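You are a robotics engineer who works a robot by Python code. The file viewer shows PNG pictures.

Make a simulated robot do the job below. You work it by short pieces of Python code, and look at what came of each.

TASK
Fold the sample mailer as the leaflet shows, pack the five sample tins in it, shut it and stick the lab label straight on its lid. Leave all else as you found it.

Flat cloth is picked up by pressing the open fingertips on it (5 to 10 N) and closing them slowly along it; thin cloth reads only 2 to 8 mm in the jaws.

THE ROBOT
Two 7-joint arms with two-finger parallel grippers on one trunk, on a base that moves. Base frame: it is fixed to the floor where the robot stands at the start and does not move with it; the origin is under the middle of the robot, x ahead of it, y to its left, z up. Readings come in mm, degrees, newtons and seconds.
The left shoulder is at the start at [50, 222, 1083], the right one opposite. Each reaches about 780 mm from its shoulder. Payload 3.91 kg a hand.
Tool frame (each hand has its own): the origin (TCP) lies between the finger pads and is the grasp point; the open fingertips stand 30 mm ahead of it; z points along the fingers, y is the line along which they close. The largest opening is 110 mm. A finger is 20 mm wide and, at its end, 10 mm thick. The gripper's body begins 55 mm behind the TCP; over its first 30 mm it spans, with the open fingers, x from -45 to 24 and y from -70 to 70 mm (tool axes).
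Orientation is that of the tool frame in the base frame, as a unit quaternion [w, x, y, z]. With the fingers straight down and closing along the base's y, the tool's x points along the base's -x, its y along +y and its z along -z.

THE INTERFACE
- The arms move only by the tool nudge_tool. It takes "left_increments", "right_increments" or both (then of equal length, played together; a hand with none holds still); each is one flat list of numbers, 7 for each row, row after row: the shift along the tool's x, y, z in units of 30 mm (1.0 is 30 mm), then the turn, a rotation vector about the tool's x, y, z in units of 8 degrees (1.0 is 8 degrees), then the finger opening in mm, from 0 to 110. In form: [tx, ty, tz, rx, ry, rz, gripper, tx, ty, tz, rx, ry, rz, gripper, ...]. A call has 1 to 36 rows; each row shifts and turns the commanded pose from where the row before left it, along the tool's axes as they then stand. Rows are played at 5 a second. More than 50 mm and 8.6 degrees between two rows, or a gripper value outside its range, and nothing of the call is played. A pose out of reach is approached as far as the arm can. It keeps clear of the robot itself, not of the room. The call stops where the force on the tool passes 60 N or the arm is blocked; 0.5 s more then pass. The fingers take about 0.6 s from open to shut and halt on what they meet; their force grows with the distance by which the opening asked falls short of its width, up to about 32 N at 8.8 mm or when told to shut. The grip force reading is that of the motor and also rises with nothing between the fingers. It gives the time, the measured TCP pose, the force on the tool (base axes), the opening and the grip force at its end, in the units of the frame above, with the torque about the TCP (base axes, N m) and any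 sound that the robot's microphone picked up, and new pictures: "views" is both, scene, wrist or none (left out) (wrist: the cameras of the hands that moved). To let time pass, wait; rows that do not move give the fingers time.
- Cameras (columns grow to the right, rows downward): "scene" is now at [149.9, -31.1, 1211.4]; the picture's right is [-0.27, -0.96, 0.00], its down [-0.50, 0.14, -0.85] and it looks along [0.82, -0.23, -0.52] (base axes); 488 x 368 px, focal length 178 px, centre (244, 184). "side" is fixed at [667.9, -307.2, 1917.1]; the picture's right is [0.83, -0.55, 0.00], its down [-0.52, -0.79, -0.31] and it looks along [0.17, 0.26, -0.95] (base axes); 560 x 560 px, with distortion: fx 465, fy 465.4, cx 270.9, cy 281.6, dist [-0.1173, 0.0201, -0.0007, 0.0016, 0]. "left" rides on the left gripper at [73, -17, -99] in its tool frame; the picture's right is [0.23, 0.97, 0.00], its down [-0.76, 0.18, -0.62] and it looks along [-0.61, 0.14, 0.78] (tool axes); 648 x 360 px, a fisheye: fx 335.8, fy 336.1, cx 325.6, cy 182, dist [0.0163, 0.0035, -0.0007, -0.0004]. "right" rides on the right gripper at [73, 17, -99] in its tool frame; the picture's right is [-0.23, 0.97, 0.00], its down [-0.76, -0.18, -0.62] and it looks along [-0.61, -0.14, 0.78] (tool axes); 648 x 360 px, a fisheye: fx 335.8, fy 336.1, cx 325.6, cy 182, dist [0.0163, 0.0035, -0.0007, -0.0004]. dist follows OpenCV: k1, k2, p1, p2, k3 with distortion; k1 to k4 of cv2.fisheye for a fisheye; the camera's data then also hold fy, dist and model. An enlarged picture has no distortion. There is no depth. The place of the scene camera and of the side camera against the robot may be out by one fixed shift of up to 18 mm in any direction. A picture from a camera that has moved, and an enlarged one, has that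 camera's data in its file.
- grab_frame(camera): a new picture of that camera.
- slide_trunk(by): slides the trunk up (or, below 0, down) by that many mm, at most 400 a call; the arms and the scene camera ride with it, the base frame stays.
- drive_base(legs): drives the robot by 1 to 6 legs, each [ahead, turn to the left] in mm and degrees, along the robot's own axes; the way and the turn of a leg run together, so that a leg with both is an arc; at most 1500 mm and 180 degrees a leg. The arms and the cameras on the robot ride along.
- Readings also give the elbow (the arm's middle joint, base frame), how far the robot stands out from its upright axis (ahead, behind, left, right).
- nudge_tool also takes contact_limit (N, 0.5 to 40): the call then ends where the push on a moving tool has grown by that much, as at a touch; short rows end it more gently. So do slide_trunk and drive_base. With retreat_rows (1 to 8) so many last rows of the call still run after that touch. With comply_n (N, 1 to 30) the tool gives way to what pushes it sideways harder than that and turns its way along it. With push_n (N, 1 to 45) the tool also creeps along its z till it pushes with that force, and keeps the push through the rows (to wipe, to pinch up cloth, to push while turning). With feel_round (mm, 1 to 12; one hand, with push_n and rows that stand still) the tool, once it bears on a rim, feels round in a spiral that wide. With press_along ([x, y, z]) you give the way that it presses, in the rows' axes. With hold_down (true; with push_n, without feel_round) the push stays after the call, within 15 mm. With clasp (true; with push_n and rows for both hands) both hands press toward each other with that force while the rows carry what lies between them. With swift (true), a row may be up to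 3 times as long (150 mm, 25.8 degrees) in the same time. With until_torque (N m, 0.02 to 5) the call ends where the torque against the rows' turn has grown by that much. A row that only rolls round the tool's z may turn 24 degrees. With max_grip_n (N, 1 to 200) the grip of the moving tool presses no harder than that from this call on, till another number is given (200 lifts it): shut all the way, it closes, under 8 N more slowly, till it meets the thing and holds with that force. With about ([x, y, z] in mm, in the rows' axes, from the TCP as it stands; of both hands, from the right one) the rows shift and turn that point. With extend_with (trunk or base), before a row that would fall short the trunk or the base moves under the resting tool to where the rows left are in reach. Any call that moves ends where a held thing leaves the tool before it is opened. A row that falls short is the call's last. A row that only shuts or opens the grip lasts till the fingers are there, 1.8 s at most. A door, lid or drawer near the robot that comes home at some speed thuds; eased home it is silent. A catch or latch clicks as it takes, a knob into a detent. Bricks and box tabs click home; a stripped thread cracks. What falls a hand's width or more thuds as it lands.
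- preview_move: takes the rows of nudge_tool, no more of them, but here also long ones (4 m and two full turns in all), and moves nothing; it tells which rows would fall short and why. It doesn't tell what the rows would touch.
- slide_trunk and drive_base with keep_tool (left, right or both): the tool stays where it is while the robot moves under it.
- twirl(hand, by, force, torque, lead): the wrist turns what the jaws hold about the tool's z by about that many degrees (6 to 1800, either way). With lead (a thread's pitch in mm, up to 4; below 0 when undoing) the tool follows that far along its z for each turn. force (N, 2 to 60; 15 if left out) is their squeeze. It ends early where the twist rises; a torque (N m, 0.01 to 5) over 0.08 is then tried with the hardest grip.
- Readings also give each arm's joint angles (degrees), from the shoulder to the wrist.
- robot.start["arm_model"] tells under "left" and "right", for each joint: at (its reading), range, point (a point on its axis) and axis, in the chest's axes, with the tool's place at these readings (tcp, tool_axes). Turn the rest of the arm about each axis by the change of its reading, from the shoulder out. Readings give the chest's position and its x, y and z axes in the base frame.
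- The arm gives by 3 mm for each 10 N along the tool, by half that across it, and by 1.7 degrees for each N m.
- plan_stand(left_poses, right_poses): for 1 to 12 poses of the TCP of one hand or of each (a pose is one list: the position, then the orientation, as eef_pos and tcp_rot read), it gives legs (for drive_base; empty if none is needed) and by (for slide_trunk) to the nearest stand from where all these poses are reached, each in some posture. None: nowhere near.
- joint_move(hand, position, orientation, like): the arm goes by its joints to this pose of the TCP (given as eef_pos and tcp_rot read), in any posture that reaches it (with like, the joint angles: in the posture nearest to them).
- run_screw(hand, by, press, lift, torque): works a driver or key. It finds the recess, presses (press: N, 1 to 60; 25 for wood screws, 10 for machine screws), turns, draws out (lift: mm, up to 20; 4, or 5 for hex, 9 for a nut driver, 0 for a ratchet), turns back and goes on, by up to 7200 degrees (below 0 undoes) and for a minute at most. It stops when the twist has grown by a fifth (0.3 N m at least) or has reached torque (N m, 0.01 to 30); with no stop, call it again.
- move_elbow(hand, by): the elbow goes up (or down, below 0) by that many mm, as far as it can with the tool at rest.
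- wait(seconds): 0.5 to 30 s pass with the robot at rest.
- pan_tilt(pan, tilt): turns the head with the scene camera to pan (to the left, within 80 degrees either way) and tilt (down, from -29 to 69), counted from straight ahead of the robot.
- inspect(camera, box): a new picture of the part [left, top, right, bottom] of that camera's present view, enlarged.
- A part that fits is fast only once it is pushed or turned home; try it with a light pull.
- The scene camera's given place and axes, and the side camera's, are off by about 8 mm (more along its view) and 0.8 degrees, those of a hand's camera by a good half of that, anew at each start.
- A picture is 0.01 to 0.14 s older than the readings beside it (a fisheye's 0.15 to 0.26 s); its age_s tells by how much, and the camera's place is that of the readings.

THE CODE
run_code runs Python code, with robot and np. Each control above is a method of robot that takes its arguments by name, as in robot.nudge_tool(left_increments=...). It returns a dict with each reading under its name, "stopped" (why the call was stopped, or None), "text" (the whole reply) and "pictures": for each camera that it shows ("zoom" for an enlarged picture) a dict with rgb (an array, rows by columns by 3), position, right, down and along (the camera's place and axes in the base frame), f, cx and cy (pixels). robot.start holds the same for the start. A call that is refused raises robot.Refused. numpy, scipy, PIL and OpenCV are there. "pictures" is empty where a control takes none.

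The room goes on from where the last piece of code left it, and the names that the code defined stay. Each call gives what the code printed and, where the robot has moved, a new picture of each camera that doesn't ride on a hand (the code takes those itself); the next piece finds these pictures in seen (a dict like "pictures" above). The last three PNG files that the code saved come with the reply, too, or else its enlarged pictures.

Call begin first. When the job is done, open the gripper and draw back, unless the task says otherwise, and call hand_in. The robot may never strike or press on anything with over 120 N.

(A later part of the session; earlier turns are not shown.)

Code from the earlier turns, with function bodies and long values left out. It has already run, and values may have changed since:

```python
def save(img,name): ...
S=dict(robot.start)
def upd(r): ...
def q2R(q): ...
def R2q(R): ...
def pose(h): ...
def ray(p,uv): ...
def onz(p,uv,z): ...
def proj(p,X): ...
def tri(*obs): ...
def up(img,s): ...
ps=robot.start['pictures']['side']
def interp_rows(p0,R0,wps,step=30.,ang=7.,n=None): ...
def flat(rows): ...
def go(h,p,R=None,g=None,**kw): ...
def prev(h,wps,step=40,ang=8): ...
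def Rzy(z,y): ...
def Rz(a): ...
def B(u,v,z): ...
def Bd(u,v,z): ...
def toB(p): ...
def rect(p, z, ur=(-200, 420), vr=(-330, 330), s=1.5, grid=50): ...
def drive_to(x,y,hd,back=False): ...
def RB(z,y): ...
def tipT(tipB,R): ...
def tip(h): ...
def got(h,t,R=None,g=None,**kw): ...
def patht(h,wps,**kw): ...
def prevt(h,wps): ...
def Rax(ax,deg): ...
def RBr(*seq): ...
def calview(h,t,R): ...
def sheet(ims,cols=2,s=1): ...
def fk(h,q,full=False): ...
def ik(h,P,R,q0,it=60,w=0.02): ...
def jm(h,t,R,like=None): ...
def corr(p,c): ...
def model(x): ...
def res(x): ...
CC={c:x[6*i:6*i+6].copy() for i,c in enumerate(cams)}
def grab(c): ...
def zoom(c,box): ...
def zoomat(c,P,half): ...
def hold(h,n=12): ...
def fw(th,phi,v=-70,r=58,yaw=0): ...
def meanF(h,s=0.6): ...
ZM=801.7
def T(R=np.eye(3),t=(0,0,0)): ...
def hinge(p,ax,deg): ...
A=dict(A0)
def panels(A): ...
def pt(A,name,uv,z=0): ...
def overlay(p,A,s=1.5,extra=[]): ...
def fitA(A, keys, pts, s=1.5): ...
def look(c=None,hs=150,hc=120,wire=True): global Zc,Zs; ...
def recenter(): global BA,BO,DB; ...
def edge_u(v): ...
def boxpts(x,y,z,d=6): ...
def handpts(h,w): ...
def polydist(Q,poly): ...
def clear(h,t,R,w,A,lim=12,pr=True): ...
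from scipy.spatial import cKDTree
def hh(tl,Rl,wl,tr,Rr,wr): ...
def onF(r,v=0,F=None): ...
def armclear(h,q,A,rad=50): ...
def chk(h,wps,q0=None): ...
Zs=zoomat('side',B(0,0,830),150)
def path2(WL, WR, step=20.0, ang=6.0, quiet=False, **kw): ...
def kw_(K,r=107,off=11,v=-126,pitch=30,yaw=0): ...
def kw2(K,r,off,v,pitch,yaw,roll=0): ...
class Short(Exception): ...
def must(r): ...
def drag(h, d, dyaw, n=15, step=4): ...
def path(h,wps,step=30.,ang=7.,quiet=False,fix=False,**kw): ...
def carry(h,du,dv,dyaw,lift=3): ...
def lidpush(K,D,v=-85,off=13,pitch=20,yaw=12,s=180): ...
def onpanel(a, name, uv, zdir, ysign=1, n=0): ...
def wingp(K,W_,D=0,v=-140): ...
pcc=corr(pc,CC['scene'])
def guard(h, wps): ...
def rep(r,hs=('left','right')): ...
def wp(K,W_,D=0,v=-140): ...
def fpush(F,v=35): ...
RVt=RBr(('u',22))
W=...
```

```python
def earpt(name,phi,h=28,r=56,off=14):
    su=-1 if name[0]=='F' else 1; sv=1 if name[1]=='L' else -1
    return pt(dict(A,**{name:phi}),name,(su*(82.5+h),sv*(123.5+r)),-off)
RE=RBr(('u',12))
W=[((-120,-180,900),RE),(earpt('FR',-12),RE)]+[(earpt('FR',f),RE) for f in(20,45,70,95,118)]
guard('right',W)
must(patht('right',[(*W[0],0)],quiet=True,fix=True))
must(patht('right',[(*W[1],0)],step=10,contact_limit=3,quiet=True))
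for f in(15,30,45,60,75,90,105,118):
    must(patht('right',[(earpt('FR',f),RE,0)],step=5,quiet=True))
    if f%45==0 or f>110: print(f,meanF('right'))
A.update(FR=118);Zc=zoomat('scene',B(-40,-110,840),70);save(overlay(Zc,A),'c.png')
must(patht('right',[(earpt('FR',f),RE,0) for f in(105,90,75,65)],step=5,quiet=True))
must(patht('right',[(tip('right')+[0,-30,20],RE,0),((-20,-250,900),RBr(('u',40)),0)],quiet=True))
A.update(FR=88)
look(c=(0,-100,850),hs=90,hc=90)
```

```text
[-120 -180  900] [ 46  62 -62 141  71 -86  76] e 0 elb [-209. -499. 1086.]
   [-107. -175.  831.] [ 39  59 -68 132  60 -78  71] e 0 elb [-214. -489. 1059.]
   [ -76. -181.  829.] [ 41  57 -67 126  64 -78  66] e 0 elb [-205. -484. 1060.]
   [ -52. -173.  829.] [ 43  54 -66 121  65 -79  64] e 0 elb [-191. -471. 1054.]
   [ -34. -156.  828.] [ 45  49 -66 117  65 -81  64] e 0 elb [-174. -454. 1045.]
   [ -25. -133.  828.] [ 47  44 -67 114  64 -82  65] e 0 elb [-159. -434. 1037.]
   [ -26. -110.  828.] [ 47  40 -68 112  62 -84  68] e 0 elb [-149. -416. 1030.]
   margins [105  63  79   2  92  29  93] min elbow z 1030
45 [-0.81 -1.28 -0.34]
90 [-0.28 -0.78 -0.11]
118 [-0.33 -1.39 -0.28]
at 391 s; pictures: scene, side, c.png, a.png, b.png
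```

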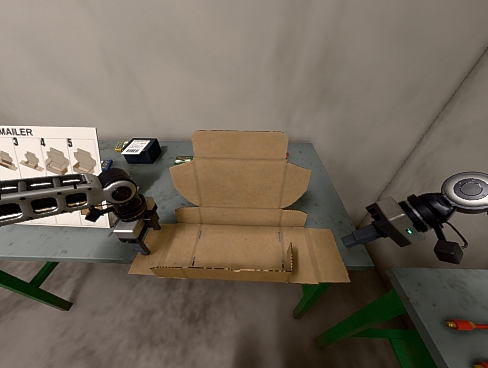

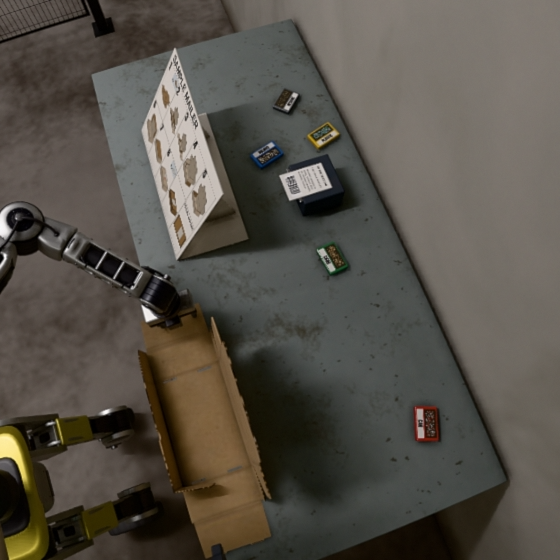

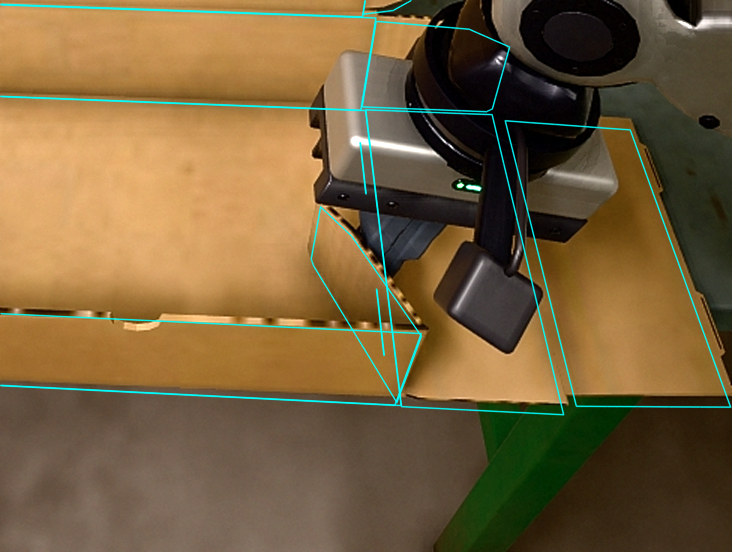

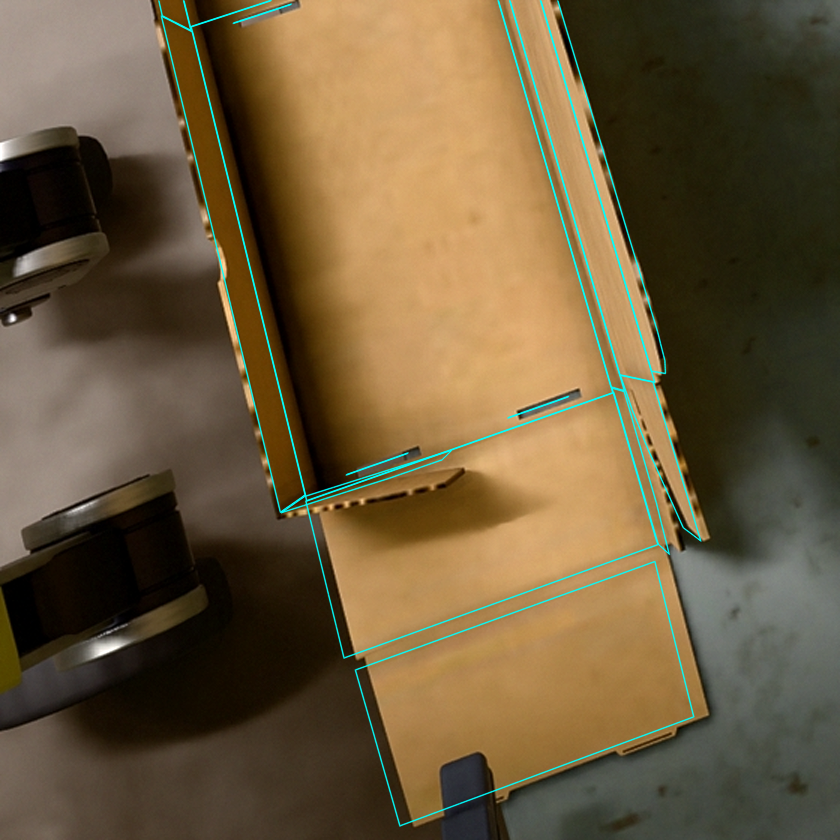

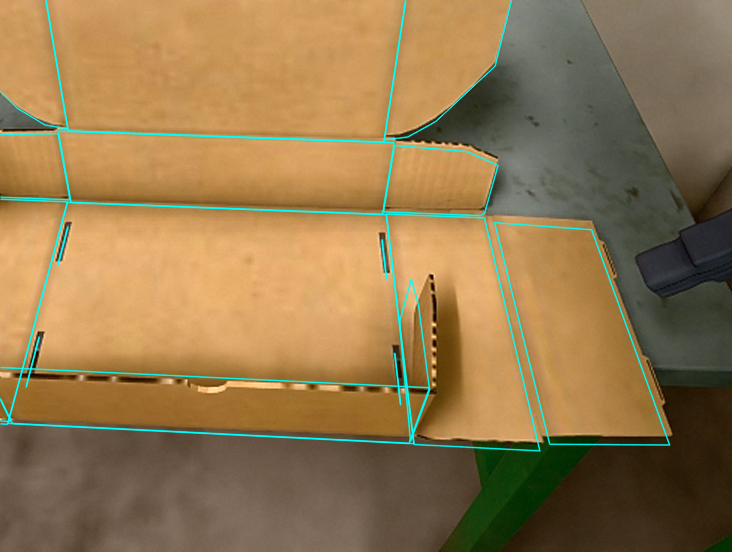

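```python
fitA(A,['du','dv','yaw','F','FR','K'],[(Zs,'IR',(-76,-282),(413,825)),(Zs,'IR',(76,-282),(709,716)),(Zs,'base',(43.5,-120.5),(549,404)),(Zs,'base',(43.5,120.5),(270,13)),(Zs,'F',(-157.5,-123),(278,516)),(Zs,'FR',(-139,-201),(465,471)),(Zc,'FR',(-139,-201),(431,275)),(Zc,'F',(-157.5,-123),(433,387)),(Zc,'KR',(139,-201),(498,159)),(Zs,'KR',(139,-201),(683,550))])
recenter()
must(patht('right',[((-30,-190,860),RE,0),(earpt('FR',65),RE,0)],quiet=True,fix=True))
must(patht('right',[(earpt('FR',f),RE,0) for f in(80,95,110,120,128)],step=5,quiet=True));print(meanF('right'))
must(patht('right',[(earpt('FR',f),RE,0) for f in(115,100,85,70)],step=4,quiet=True))
must(patht('right',[(tip('right')+[0,-30,20],RE,0),((0,-240,890),RBr(('u',40)),0)],quiet=True))
A.update(FR=88)
def Rlean(pitch,yaw,roll=0,s=-1):
    # hand of side s (-1 right) pointing inward; roll 0: jaws in the upright plane, camera toward the robot
    return RBr(('z',-s*roll),('u',-s*(90-pitch)),('z',-s*yaw))
q=None
for f,pi,ya,ro in((-15,45,0,0),(0,45,0,0),(30,45,0,0),(60,45,-10,0),(90,45,-20,0),(128,45,-30,0)):
    t=earpt('KR',f);R=Rlean(pi,ya,ro);clear('right',t,R,0,dict(A,KR=max(f,0)))
guard('right',[((110,-240,880),Rlean(45,0))]+[(earpt('KR',f),Rlean(45,ya)) for f,ya in((-15,0),(60,-10),(128,-30))])
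```

```text
{'du': 3.2, 'dv': -1.7, 'yaw': 0.7, 'F': 88.8, 'FR': 83.8, 'K': 80.8} res [  0.5   0.8  -1.8  -1.8  -1.4   1.3  97.9 -32.3   2.8   0.8 -12.    2.7  -5.2  -0.7   0.5  -0.3  -1.2  -0.8  -0.5  -0.1]
BO [ 540.64 -203.95    0.  ] BA -14.6 table edge u at v=250,0,-250: [-38, -36, -33]
[ 0.63 -0.84  1.28]
   clear right [ 115. -174.  825.] [('fing', 'KR', 9), ('body', 'WR', 6)]
   clear right [ 101. -180.  827.] [('fing', 'KR', -1), ('body', 'WR', 9)]
   clear right [  71. -179.  832.] [('fing', 'KR', -1), ('body', 'WR', 7)]
   clear right [  46. -164.  836.] [('fing', 'KR', 0)]
   clear right [  32. -138.  838.] [('fing', 'KR', 2)]
   clear right [  35. -100.  838.] [('fing', 'FR', 9), ('fing', 'KR', 5)]
   [ 110 -240  880] [ 50  49 -52  70 109 -77   8] e 0 elb [-172. -452. 1063.]
   [ 115. -174.  825.] [ 47  40 -56  66 105 -69   9] e 0 elb [-156. -416. 1034.]
   [  46. -164.  836.] [ 37  55 -56  96  99 -52  31] e 0 elb [-217. -473. 1046.]
   [  35. -100.  838.] [ 34  52 -61 112  59 -40  83] e 0 elb [-217. -462. 1029.]
   margins [100  63  86  32  55  38  89] min elbow z 1029
at 404 s; pictures: scene, side
```

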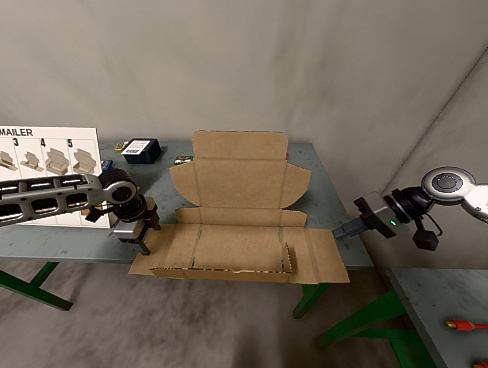

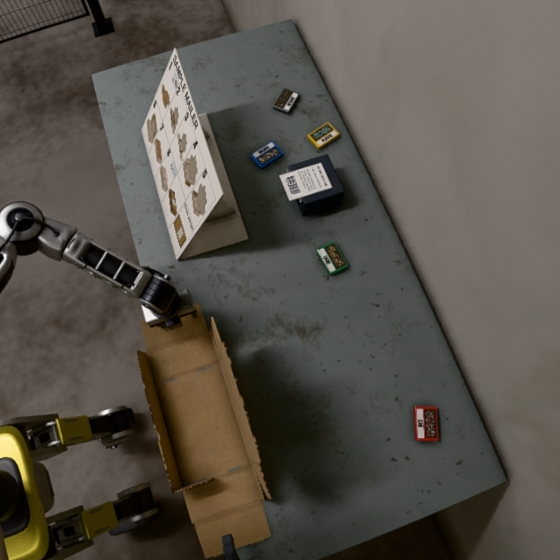

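```python
must(patht('right',[((118,-245,865),Rlean(40,0),0),(earpt('KR',-18)+[0,-50,10],Rlean(40,0),0)],quiet=True,fix=True))
must(patht('right',[(earpt('KR',-18),Rlean(40,0),0)],step=10,contact_limit=3,quiet=True))
for f,K,ya in((0,81,0),(15,85,0),(30,88,0),(45,89,-4),(60,89,-8),(75,89,-13),(90,89,-18),(105,89,-22),(118,89,-25),(127,89,-27)):
    A['K']=K
    must(patht('right',[(earpt('KR',f),Rlean(40,ya),0)],step=5,ang=3,quiet=True))
    if f in(30,90,127): print(f,meanF('right'))
must(patht('right',[(earpt('KR',f),Rlean(40,ya),0) for f,ya in((115,-25),(100,-21),(85,-17),(70,-12))],step=4,ang=3,quiet=True))
must(patht('right',[(tip('right')+[-5,-30,20],None,0),((40,-270,900),Rlean(45,0),0)],quiet=True))
A.update(KR=88)
look(c=(0,-100,850),hs=90,hc=90)
```

```text
30 [ 1.3  -0.05 -0.35]
90 [ 0.53 -0.24  0.52]
127 [-0.07 -1.03  0.22]
at 427 s; pictures: scene, side, a.png, b.png
```

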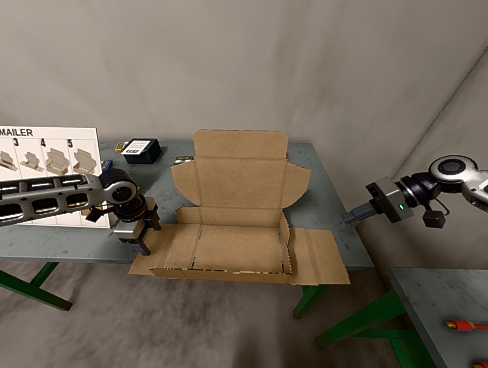

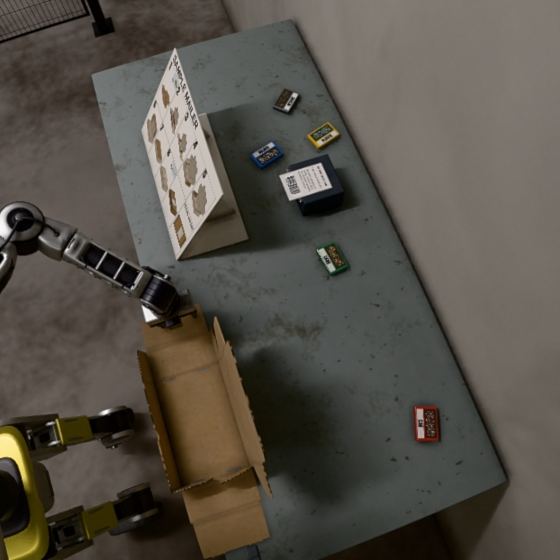

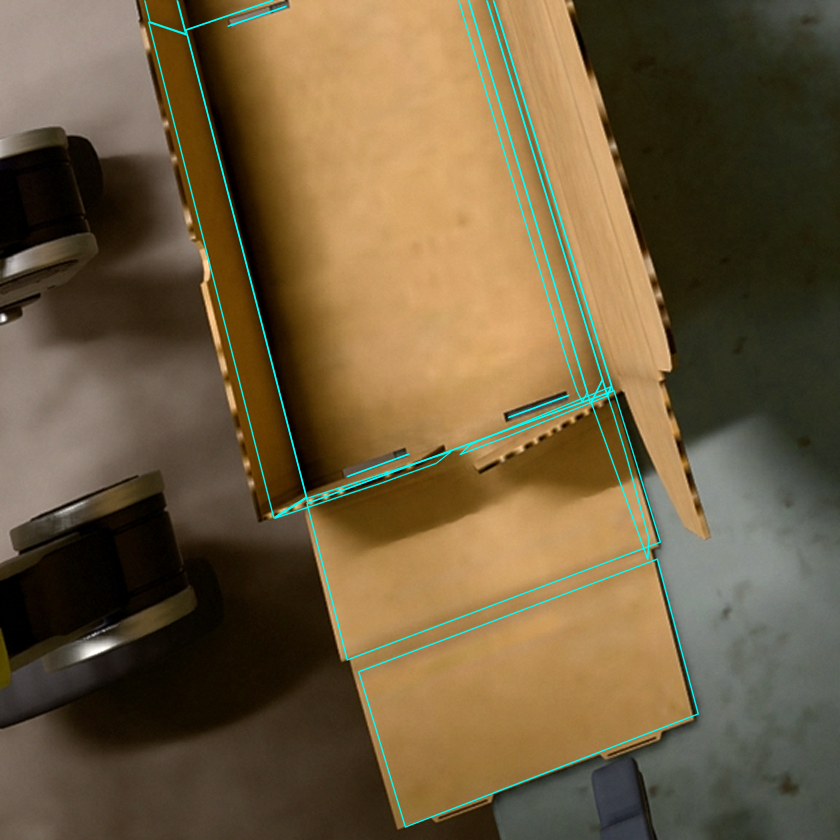

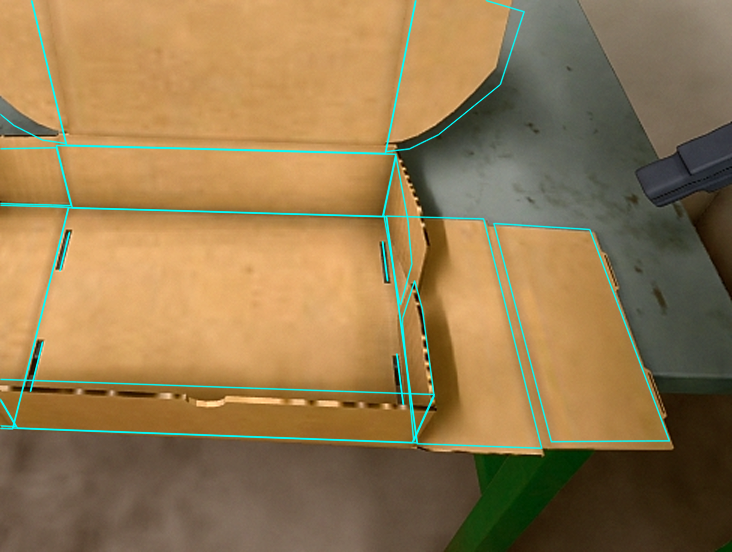

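```python
A.update(F=83,K=79,FR=90,KR=82)
fitA(A,['du','dv','yaw','F','FR','K','KR'],[(Zs,'IR',(-76,-282),(399,828)),(Zs,'IR',(76,-282),(693,718)),(Zs,'base',(43.5,-120.5),(536,406)),(Zs,'base',(-43.5,120.5),(258,12)),(Zs,'F',(-157.5,-123),(260,520)),(Zs,'FR',(-139,-201),(445,448)),(Zs,'KR',(139,-201),(477,471)),(Zc,'F',(-157.5,-123),(436,409)),(Zs,'WR',(288,-182),(709,539))])
recenter()
sd=corr(ps,CC['side'])
LF=[onz(sd,(178,260),801),onz(sd,(141,133),801)]
ltop=tri((sd,(175,48)),(pcc,(6,123)))[0];print(toB(LF[0]),toB(LF[1]),toB(ltop))
Zq=zoomat('scene',B(130,400,950),60)
print('top right',tri((sd,(223,194)),(grab('scene'),(97,127))))
print(toB(tri((sd,(223,194)),(grab('scene'),(97,127)))[0]))
RS2=RBr(('z',90))
guard('right',[((18,-255,880),RBr(('z',45),('u',20))),((18,-255,825),RS2)])
must(patht('right',[((18,-255,890),RBr(('z',45),('u',20)),70),((18,-255,860),RS2,70),((18,-255,825),RS2,70)],quiet=True,fix=True))
patht('right',[((18,-255,807),RS2,70)],step=5,quiet=True);hold('right',25)
```

```text
{'du': -0.2, 'dv': -0.2, 'yaw': -0.6, 'F': 85.1, 'FR': 94.9, 'K': 81.0, 'KR': 81.2} res [ -0.2  -0.3  -0.3  -0.2  -0.    1.4   0.2   1.8   0.2   0.2 -17.9   0.4   1.3  -0.4  -1.3  -2.   -0.4  -0.3]
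BO [ 540.4  -204.09    0.  ] BA -15.2 table edge u at v=250,0,-250: [-40, -35, -31]
[ 56.52 412.36 801.  ] [ 50.79 829.29 801.  ] [ 204.51  831.38 1069.61]
top right (array([ 845.07,  135.37, 1071.09]), [0.7, 0.7])
[ 204.9   407.51 1071.09]
   [  18 -255  880] [ 47  64 -56 106  87 -77  -7] e 0 elb [-215. -501. 1095.]
   [  18 -255  825] [ 51  53 -68 105  66 -86 -39] e 0 elb [-176. -467. 1073.]
   margins [108  76  79  38  53  29 133] min elbow z 1073
 right tip=[  18.3 -255.2  803.1] z=[ 0.  0. -1.] y=[-1.  0. -0.] F=[-4.5 -1.7 25.4] w=69.8 g=0.2 J=[50, 52, -70, 102, 65, -83, -40] elb=[-178. -464. 1066.]
at 434 s; pictures: scene, side, 491_zoom.png
```

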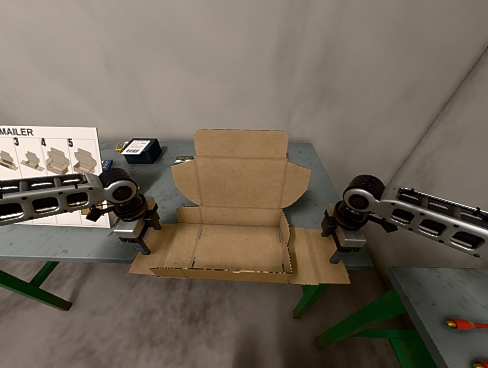

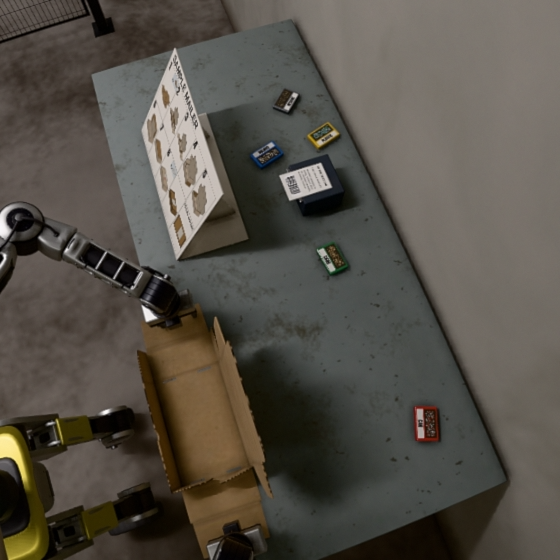

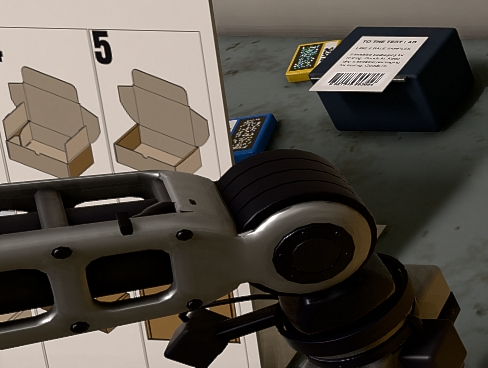

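```python
A.update(FR=91)
c0,c1,c2,c3=LF[0],LF[1],ltop,np.array([845.07,135.37,1071.09])
LEAF=np.array([(1-b)*((1-a)*c0+a*c1)+b*((1-a)*c3+a*c2) for a in np.linspace(0,1,60) for b in np.linspace(0,1,45)])
LT=cKDTree(LEAF)
def leafclear(h,t,R,w,q=None):
    X=np.vstack(list(handpts(h,w).values()))@R.T+tipT(t,R);d=LT.query(X)[0].min()
    if q is not None:
        pts=fk(h,q,True)[2];d=min(d,LT.query(np.linspace(pts[3],pts[5],20))[0].min()-55)
    return round(d)
t=tip('left');patht('left',[(t+[0,0,40],None,70)],quiet=True)
REL=RBr(('u',-12))
must(patht('left',[((-10,240,900),RBr(('z',-45),('u',-6)),0),((-112,185,900),REL,0)],fix=True))
must(patht('left',[(earpt('FL',-12),REL,0)],step=10,contact_limit=3,quiet=True))
for f,F in((0,86),(15,90),(30,92),(45,92),(60,92),(75,92),(90,92),(105,92),(118,92),(127,92)):
    A['F']=F;must(patht('left',[(earpt('FL',f),REL,0)],step=5,quiet=True))
    if f in(45,127): print(f,meanF('left'))
must(patht('left',[(earpt('FL',f),REL,0) for f in(115,100,85,70)],step=4,quiet=True))
must(patht('left',[(tip('left')+[0,30,20],REL,0),((0,230,890),RBr(('u',-35)),0)],quiet=True))
A.update(FL=88,F=87)
q=None
for t,R in [((70,225,870),Rlean(50,0,s=1)),(earpt('KL',-18)+[0,32,10],Rlean(50,0,s=1)),(earpt('KL',-18)+[0,0,0],Rlean(43,0,s=1)),(earpt('KL',30),Rlean(42,0,s=1)),(earpt('KL',90),Rlean(42,-18,s=1))]:
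    q=chk('left',[(t,R)],q);clear('left',t,R,0,A);print('   leaf',leafclear('left',t,R,0,q))
look(c=(0,60,850),hs=110,hc=110)
```

```text
left tip=[ 19.8 258.1 827.2] z=[ 0.  0. -1.] y=[1.   0.02 0.  ] F=[ 0.3 -0.3 -0.1] w=69.7 g=0.1 J=[76, 53, -98, 98, 78, -73, -44] elb=[-189.  430. 1137.]
   ERR [  0.74   0.72 -14.9 ] 0.1
 left tip=[-110.9  183.6  901.1] z=[ 0.   -0.21 -0.98] y=[ 0.    0.98 -0.21] F=[-0.5 -0.1  0.4] w=0.2 g=23.2 J=[77, 69, -92, 134, 82, -72, 61] elb=[-258.  475. 1154.]
45 [-0.95  0.9  -0.33]
127 [0.75 1.09 1.14]
   [ 70 225 870] [ 55  52 -62  75 110 -75   8] err 0.0 0.0 elbow [-210.  427. 1076.]
   clear left [ 70 225 870] []
   leaf 47
   [117. 204. 835.] [ 54  37 -56  55 102 -79   2] err 0.0 0.0 elbow [-167.  372. 1048.]
   clear left [117. 204. 835.] []
   leaf 13
   [117. 172. 825.] [ 50  32 -48  52 101 -80  -1] err 0.0 0.0 elbow [-166.  352. 1025.]
   clear left [117. 172. 825.] [('fing', 'KL', 12), ('body', 'WL', 9)]
   leaf 16
   [ 71. 179. 832.] [ 41  41 -44  69 102 -77   5] err 0.0 0.0 elbow [-212.  388. 1015.]
   clear left [ 71. 179. 832.] [('fing', 'KL', 3)]
   leaf 38
   [ 32. 138. 838.] [ 25  50 -41  99  91 -55  35] err 0.0 0.0 elbow [-277.  420. 1006.]
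   clear left [ 32. 138. 838.] []
   leaf 139
at 460 s; pictures: scene, side, a.png, b.png
```

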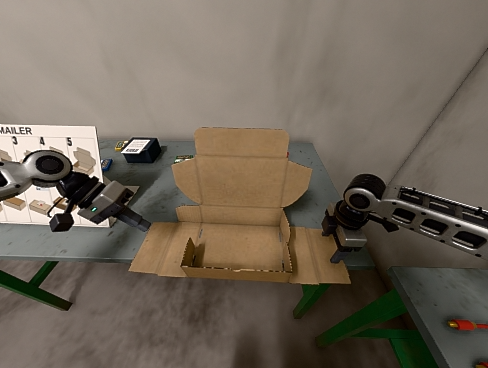

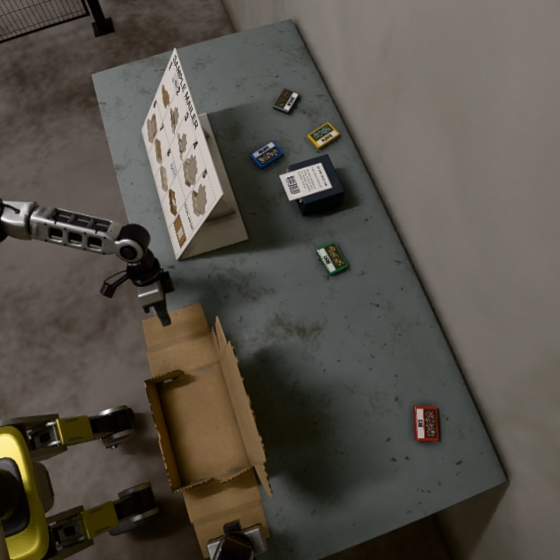

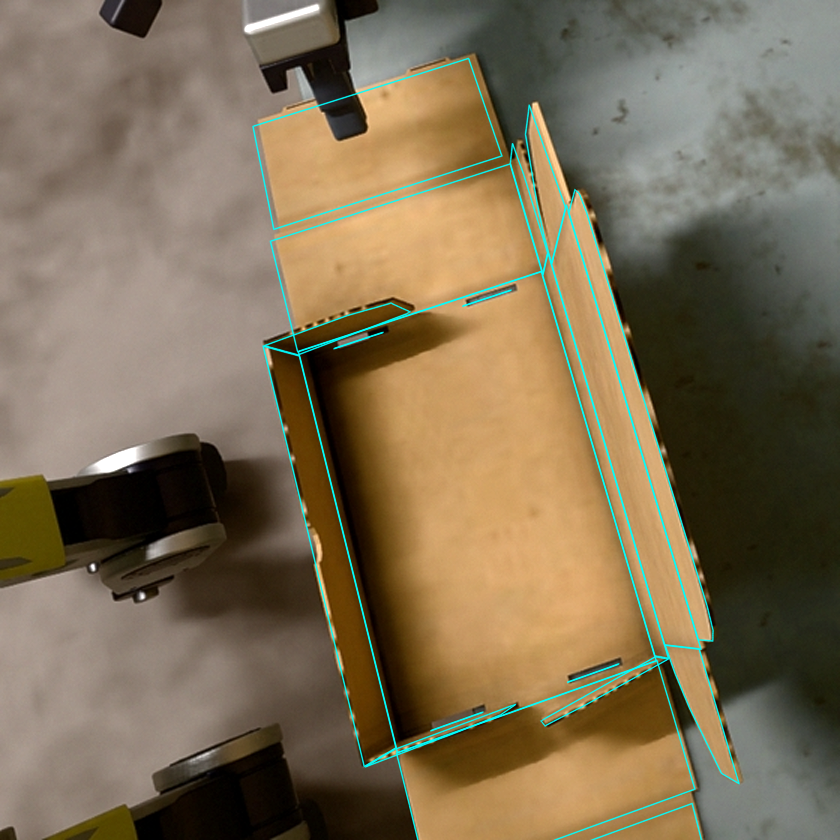

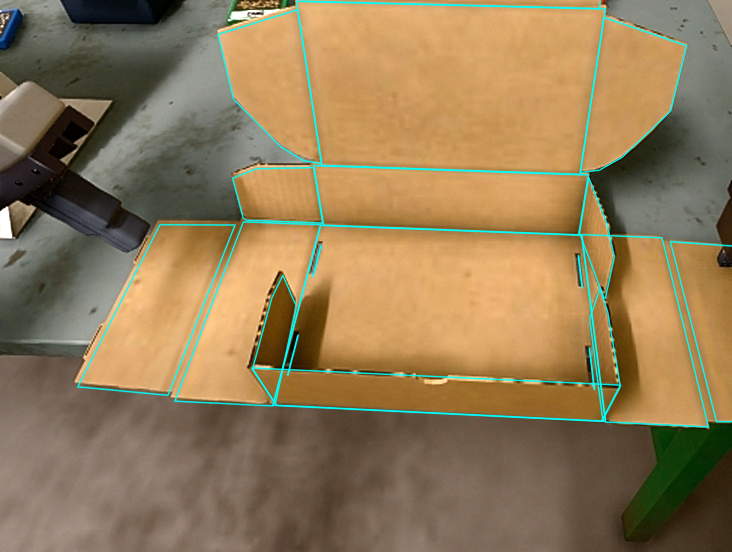

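```python
RL1=Rlean(50,-12,s=1);RL2=Rlean(43,-12,s=1)
W=[((70,222,880),RL1),((122,215,855),RL1),(earpt('KL',-26)+[0,12,3],RL2)]
q=None
for t,R in W:
    q=chk('left',[(t,R)],q);clear('left',t,R,0,A);print('   leaf',leafclear('left',t,R,0,q))
must(patht('left',[(*W[0],0)],quiet=True,fix=True))
must(patht('left',[(*W[1],0),(*W[2],0)],step=10,contact_limit=3))
for f,K,ya in((-10,81,-10),(0,83,-8),(15,85,-6),(30,86,-5),(45,86,-6),(60,86,-9),(75,86,-13),(90,86,-18),(105,86,-22),(118,86,-25),(130,86,-27)):
    A['K']=K
    must(patht('left',[(earpt('KL',f)+[3,1,0],Rlean(41,ya,s=1),0)],step=5,ang=3,quiet=True))
    if f in(30,90,130): print(f,meanF('left'))
must(patht('left',[(earpt('KL',f)+[3,1,0],Rlean(41,ya,s=1),0) for f,ya in((115,-25),(100,-21),(85,-17),(70,-12))],step=4,ang=3,quiet=True))
must(patht('left',[(tip('left')+[-5,30,20],None,0),((0,240,900),Rlean(50,-10,s=1),0)],quiet=True))
A.update(KL=88,K=81)
look(c=(0,0,850),hs=110,hc=110)
```

```text
[ 70 222 880] [ 53  57 -62  85 108 -65  23] err 0.0 0.0 elbow [-233.  445. 1084.]
   clear left [ 70 222 880] []
   leaf 63
   [122 215 855] [ 52  43 -54  67 100 -72  17] err 0.0 0.0 elbow [-191.  399. 1051.]
   clear left [122 215 855] []
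   leaf 38
   [124. 180. 827.] [ 44  37 -44  63  98 -70  12] err 0.0 0.0 elbow [-194.  372. 1014.]
   clear left [124. 180. 827.] [('body', 'WL', 10)]
   leaf 30
 left tip=[122.5 178.5 825.5] z=[ 0.15 -0.71 -0.69] y=[-0.14  0.67 -0.73] F=[-0.   0.1 -0.8] w=0.2 g=22.8 J=[60, 43, -80, 63, 125, -56, 6] elb=[-173.  398. 1073.]
30 [ 1.23 -0.28 -0.37]
90 [-0.11  0.59 -0.11]
130 [-0.07  0.93  0.62]
at 485 s; pictures: scene, side, a.png, b.png
```

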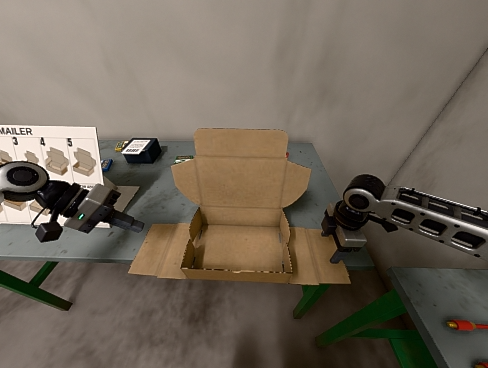

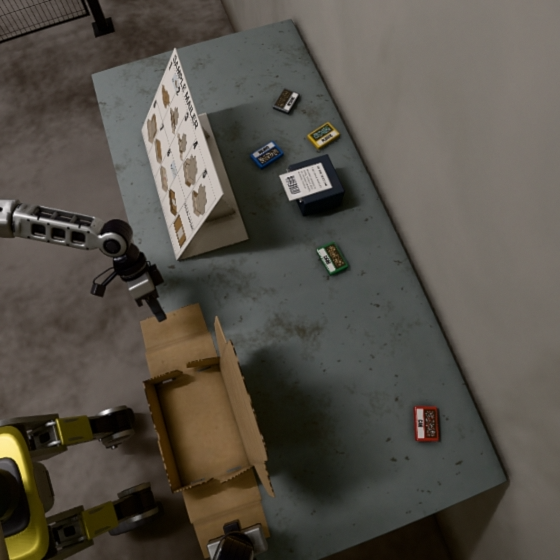

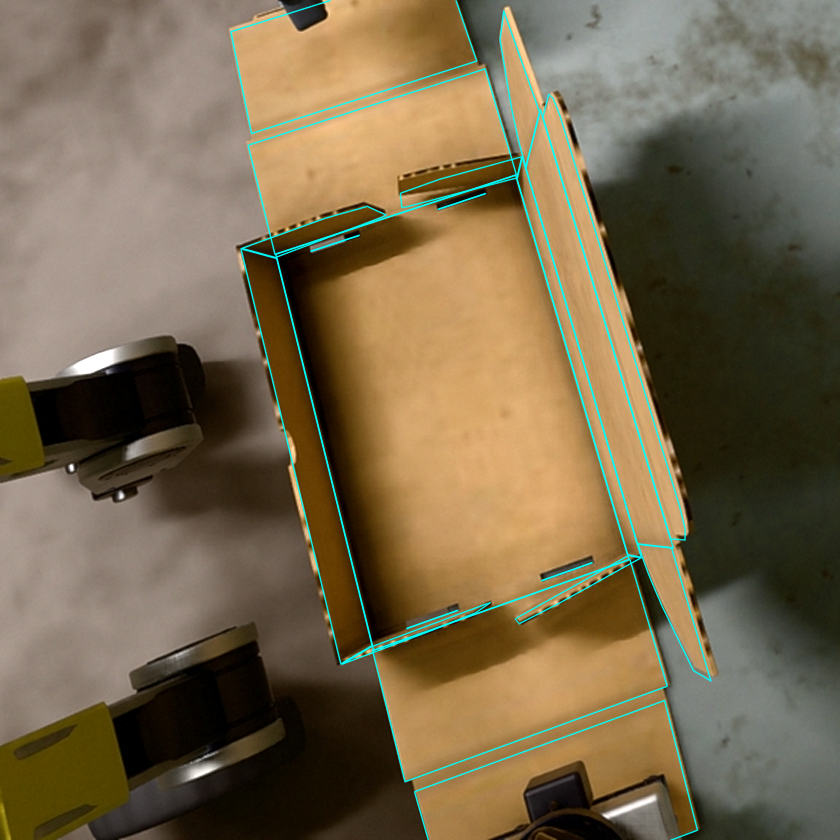

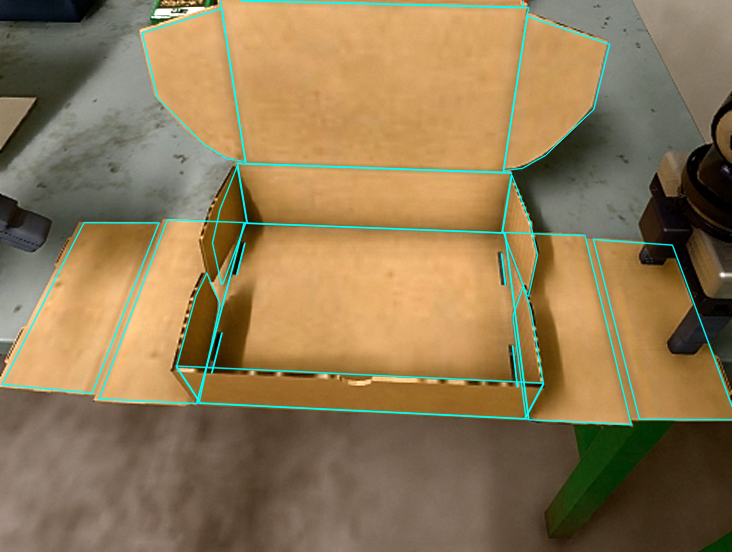

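```python
A.update(KL=80,K=80,F=86)
RHL=RBr(('z',-90),('u',-10))
clear('left',(8,45,804),RHL,60,A)
must(patht('left',[((0,200,930),RBr(('z',-40),('u',-20)),60),((8,55,915),RHL,60),((8,47,830),RHL,60)],quiet=True,fix=True))
patht('left',[((8,45,809),RHL,60)],step=5,quiet=True);hold('left',28)
t=tip('right');patht('right',[(t+[0,0,40],None,70)],quiet=True)
def sidept(n,Sd,u=-60,r=58,off=12): 
    sv=1 if n=='L' else -1
    return pt(dict(A,**{'S'+n:Sd}),'S'+n,(u,sv*(126+r)),-off)
def Rfwd(pitch,yaw,roll=0): return RBr(('z',roll),('v',-(90-pitch)),('z',yaw))
W=[((-60,-230,880),RBr(('z',45),('v',-20))),((-115,-205,850),Rfwd(35,25)),((-115,-205,782),Rfwd(25,25)),(sidept('R',-12),Rfwd(25,25))]
W2=[(sidept('R',s),Rfwd(25,ya)) for s,ya in((20,25),(45,28),(70,32),(92,35))]
guard('right',W+W2)
for w in W: clear('right',*w,0,A)
for w,s in zip(W2,(20,45,70,92)): clear('right',*w,0,dict(A,SR=s))
```

```text
clear left [  8  45 804] [('fing', 'table', 2), ('fing', 'base', -1)]
 left tip=[  7.8  41.9 804.1] z=[ 0.   -0.17 -0.99] y=[ 1. -0.  0.] F=[-3.7  6.6 26.4] w=59.7 g=0.7 J=[69, 27, -94, 94, 74, -70, -24] elb=[-117.  330. 1085.]
 right tip=[  16.5 -254.9  831.7] z=[ 0.  0. -1.] y=[-1. -0.  0.] F=[ 0.5 -0.4 -0.4] w=70.1 g=0.0 J=[52, 54, -68, 106, 67, -87, -39] elb=[-177. -468. 1075.]
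   ERR [ -1.65   1.11 -10.7 ] 0.2
   [ -60 -230  880] [ 40  65 -64 142  44 -88  29] e 0 elb [-230. -503. 1081.]
   [-115 -205  850] [  1  79 -74 143 -44 -50  93] e 7 elb [-321. -534. 1108.]
   [-115 -205  782] [ -5  67 -75 123 -74 -49 114] e 0 elb [-335. -514. 1052.]
   [ -60. -180.  778.] [  3  61 -72 120 -62 -43 106] e 0 elb [-316. -497. 1024.]
   [ -60. -185.  810.] [  3  66 -72 127 -57 -45 102] e 0 elb [-314. -509. 1045.]
   [ -60. -175.  834.] [  5  69 -71 131 -53 -43  98] e 0 elb [-310. -515. 1058.]
   [ -60. -157.  852.] [  9  69 -72 134 -47 -40  92] e 0 elb [-304. -516. 1062.]
   [ -60. -136.  860.] [ 11  67 -73 135 -42 -39  86] e 0 elb [-297. -511. 1053.]
   margins [61 67 72  1 90 27 58] min elbow z 1024
   clear right [ -60 -230  880] []
   clear right [-115 -205  850] []
   clear right [-115 -205  782] []
   clear right [ -60. -180.  778.] [('fing', 'SR', -1), ('fing', 'IR', 3)]
   clear right [ -60. -185.  810.] [('fing', 'SR', -1), ('fing', 'IR', -1)]
   clear right [ -60. -175.  834.] [('fing', 'SR', -1), ('fing', 'IR', 2)]
   clear right [ -60. -157.  852.] [('fing', 'SR', -1), ('fing', 'IR', 6)]
   clear right [ -60. -136.  860.] [('fing', 'F', 11), ('fing', 'FR', 1), ('fing', 'SR', 0), ('fing', 'IR', 9)]
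at 493 s; pictures: scene, side
```

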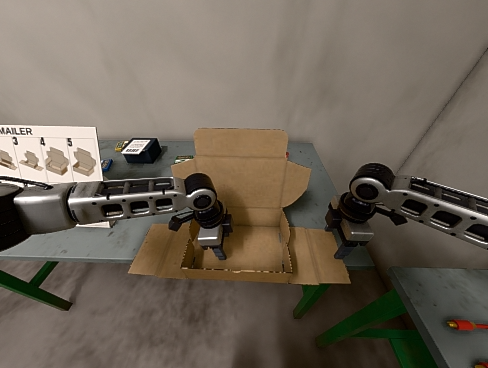

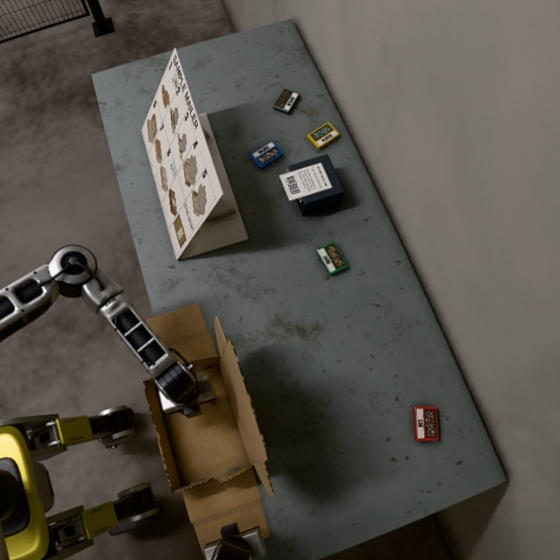

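```python
must(patht('right',[((10,-250,885),RBr(('z',70),('v',-5)),0)],quiet=True))
r=upd(robot.drive_base(legs=[[-55,0]],keep_tool='both'));rep(r);print(toB(S['chest position']))
W=[((-60,-220,880),RBr(('z',40),('v',-25))),((-110,-195,845),Rfwd(35,22)),((-112,-195,778),Rfwd(25,20)),(sidept('R',-17,r=52),Rfwd(25,18))]
W2=[(sidept('R',s,r=52),Rfwd(25,ya)) for s,ya in((20,18),(45,22),(70,28),(92,32))]
guard('right',W+W2)
must(patht('right',[(*W[0],0),(*W[1],0)],fix=True))
must(patht('right',[(*W[2],0),(*W[3],0)],step=10,contact_limit=4))
look(c=(0,-100,850),hs=110,hc=110)
```

```text
left tip=[  8.1  41.7 804. ] z=[ 0.   -0.16 -0.99] y=[ 1. -0.  0.] F=[-5.2  8.7 27. ] w=59.7 g=0.7 J=[69, 22, -91, 80, 78, -70, -35] elb=[-159.  303. 1084.]
 right tip=[   8.  -251.2  884.2] z=[ 0.09  0.   -1.  ] y=[-0.93  0.35 -0.08] F=[ 0.7 -0.2 -0.7] w=0.2 g=21.5 J=[57, 50, -62, 103, 67, -92, -21] elb=[-209. -460. 1081.]
[-461.14  -30.19 1185.6 ]
   [ -60 -220  880] [ 42  58 -63 133  39 -86  30] e 0 elb [-265. -486. 1064.]
   [-110 -195  845] [  5  69 -63 138 -26 -49  80] e 0 elb [-367. -520. 1065.]
   [-112 -195  778] [ -6  58 -62 119 -60 -44 102] e 0 elb [-396. -494. 1015.]
   [ -60. -172.  775.] [  2  51 -62 114 -49 -43  93] e 0 elb [-372. -468.  985.]
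   [ -60. -179.  808.] [  3  55 -61 121 -44 -45  90] e 0 elb [-368. -483. 1003.]
   [ -60. -171.  830.] [  6  58 -61 125 -39 -43  86] e 0 elb [-361. -493. 1017.]
   [ -60. -155.  846.] [ 10  61 -63 127 -34 -38  82] e 0 elb [-352. -498. 1028.]
   [ -60. -136.  854.] [ 13  60 -64 128 -29 -36  77] e 0 elb [-342. -495. 1027.]
   margins [ 60  74  83   4 101  26  70] min elbow z 985
 right tip=[-108.6 -195.8  844.5] z=[ 0.77  0.3  -0.57] y=[-0.37  0.93 -0.  ] F=[ 0.4  0.2 -0.1] w=0.2 g=22.2 J=[3, 69, -61, 138, -27, -49, 80] elb=[-368. -517. 1063.]
 right tip=[ -62.3 -172.2  772.4] z=[ 0.86  0.29 -0.42] y=[-0.31  0.95  0.  ] F=[-0.4  0.1  0.1] w=0.2 g=22.1 J=[1, 51, -61, 115, -50, -43, 93] elb=[-370. -468.  980.]
at 506 s; pictures: scene, side, a.png, b.png
```

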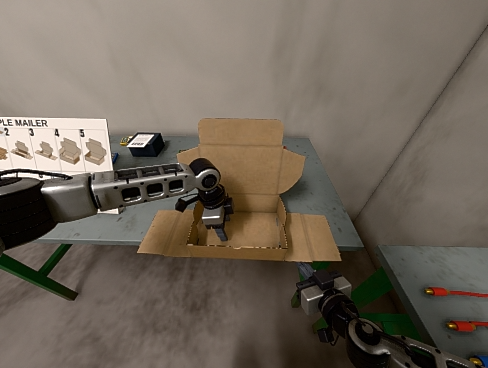

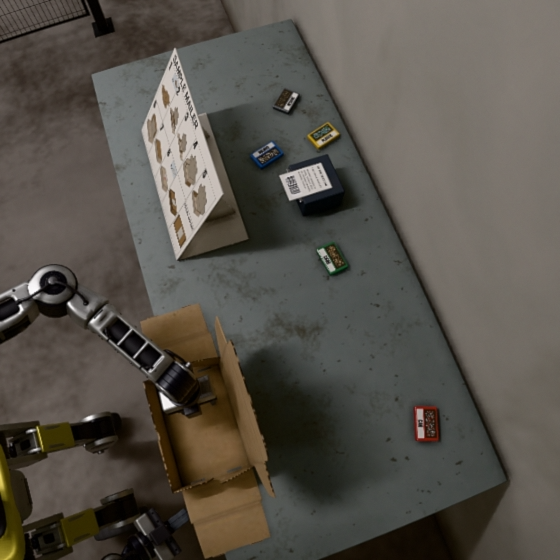

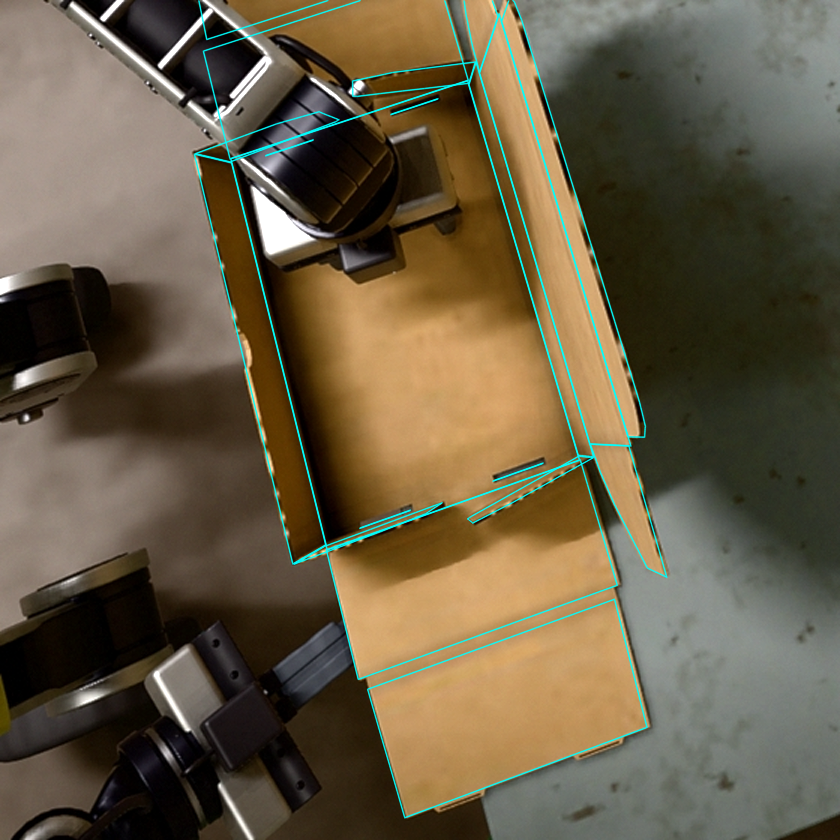

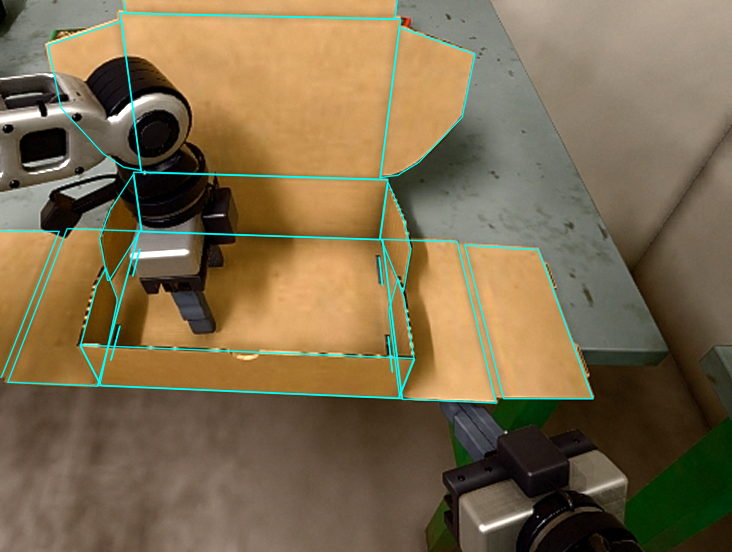

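```python
for s,ya in((0,18),(20,18),(45,22),(65,26),(80,30),(88,32)):
    must(patht('right',[(sidept('R',s,r=52,off=13),Rfwd(25,ya),0)],step=5,ang=3,quiet=True));print(s,meanF('right'),round(S['right_elbow'][2]))
A.update(SR=88)
look(c=(0,-80,860),hs=100,hc=100)
```

```text
0 [-0.45  0.62 -1.64] 990
20 [-1.21  1.15 -3.81] 999
45 [ 0.26 -1.34 -2.22] 1015
65 [-1.19 -1.25 -2.03] 1024
80 [ 0.46 -1.63 -0.86] 1029
88 [ 1.6  -1.96  1.13] 1028
at 516 s; pictures: scene, side, a.png, b.png
```

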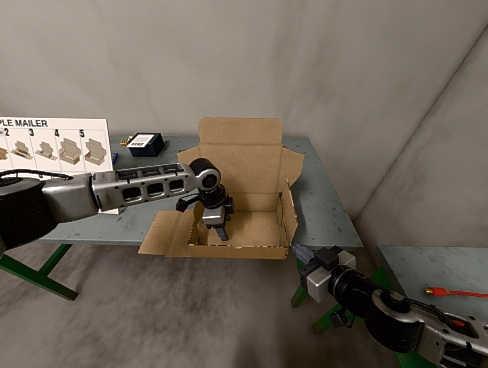

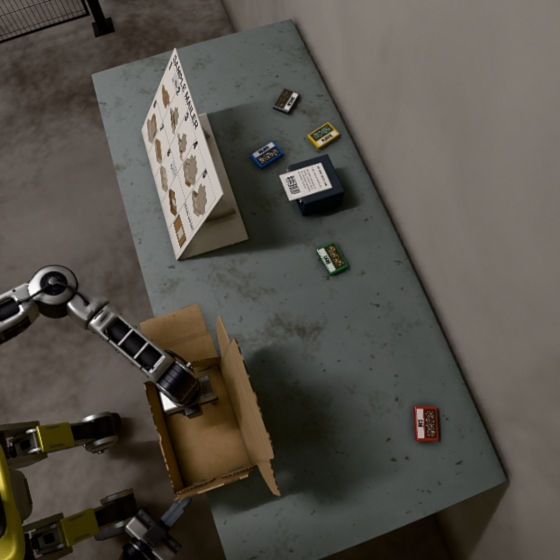

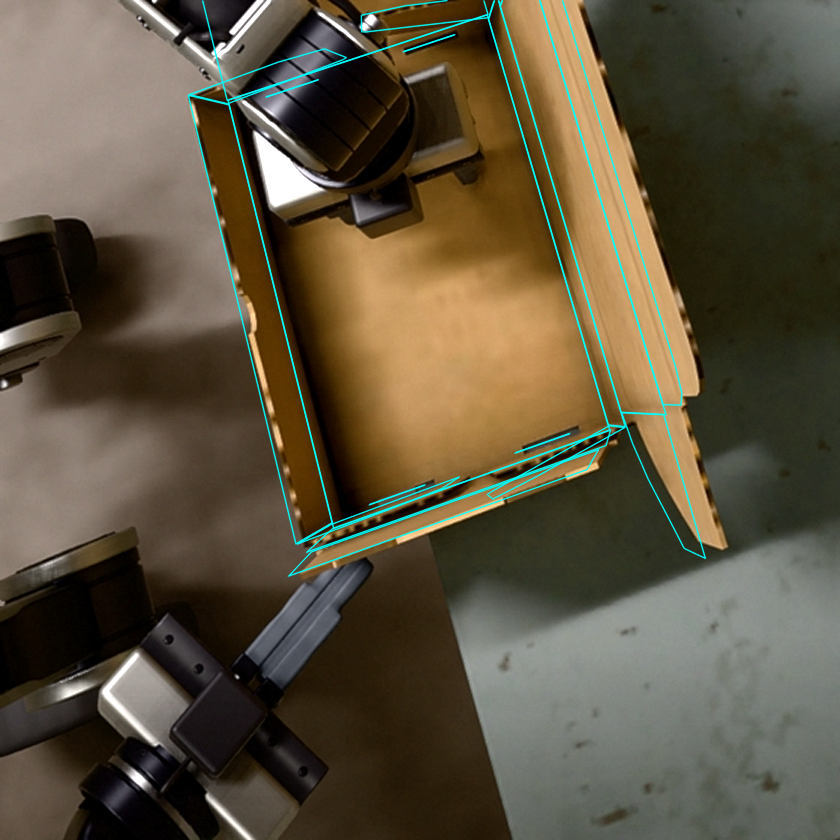

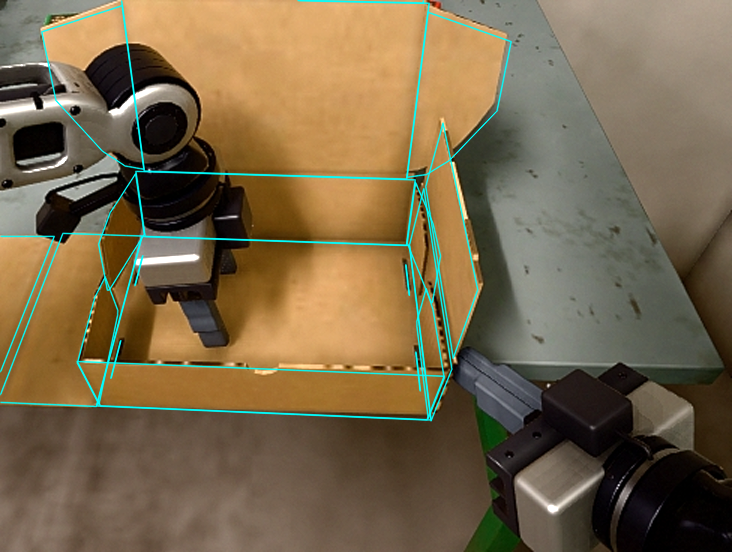

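```python
for s in(91,94,97):
    r=patht('right',[(sidept('R',s,r=52,off=13),Rfwd(25,32),0)],step=2,ang=3,quiet=True);F=meanF('right');print(s,F,tip('right'))
    if abs(F[1])>7: break
A.update(SR=92)
Zs=zoomat('side',B(0,-125,870),50);Zc=zoomat('scene',B(0,-125,860),55)
save(overlay(Zs,None),'a.png');save(overlay(Zc,None),'b.png')
```

```text
91 [ 1.06 -4.26 -2.2 ] [ -61.66 -138.69  851.35]
94 [-2.79 -6.99 -6.25] [ -60.9  -137.72  851.35]
97 [ -3.84 -12.43  -6.36] [ -61.58 -134.06  856.46]
at 521 s; pictures: scene, side, a.png, b.png
```

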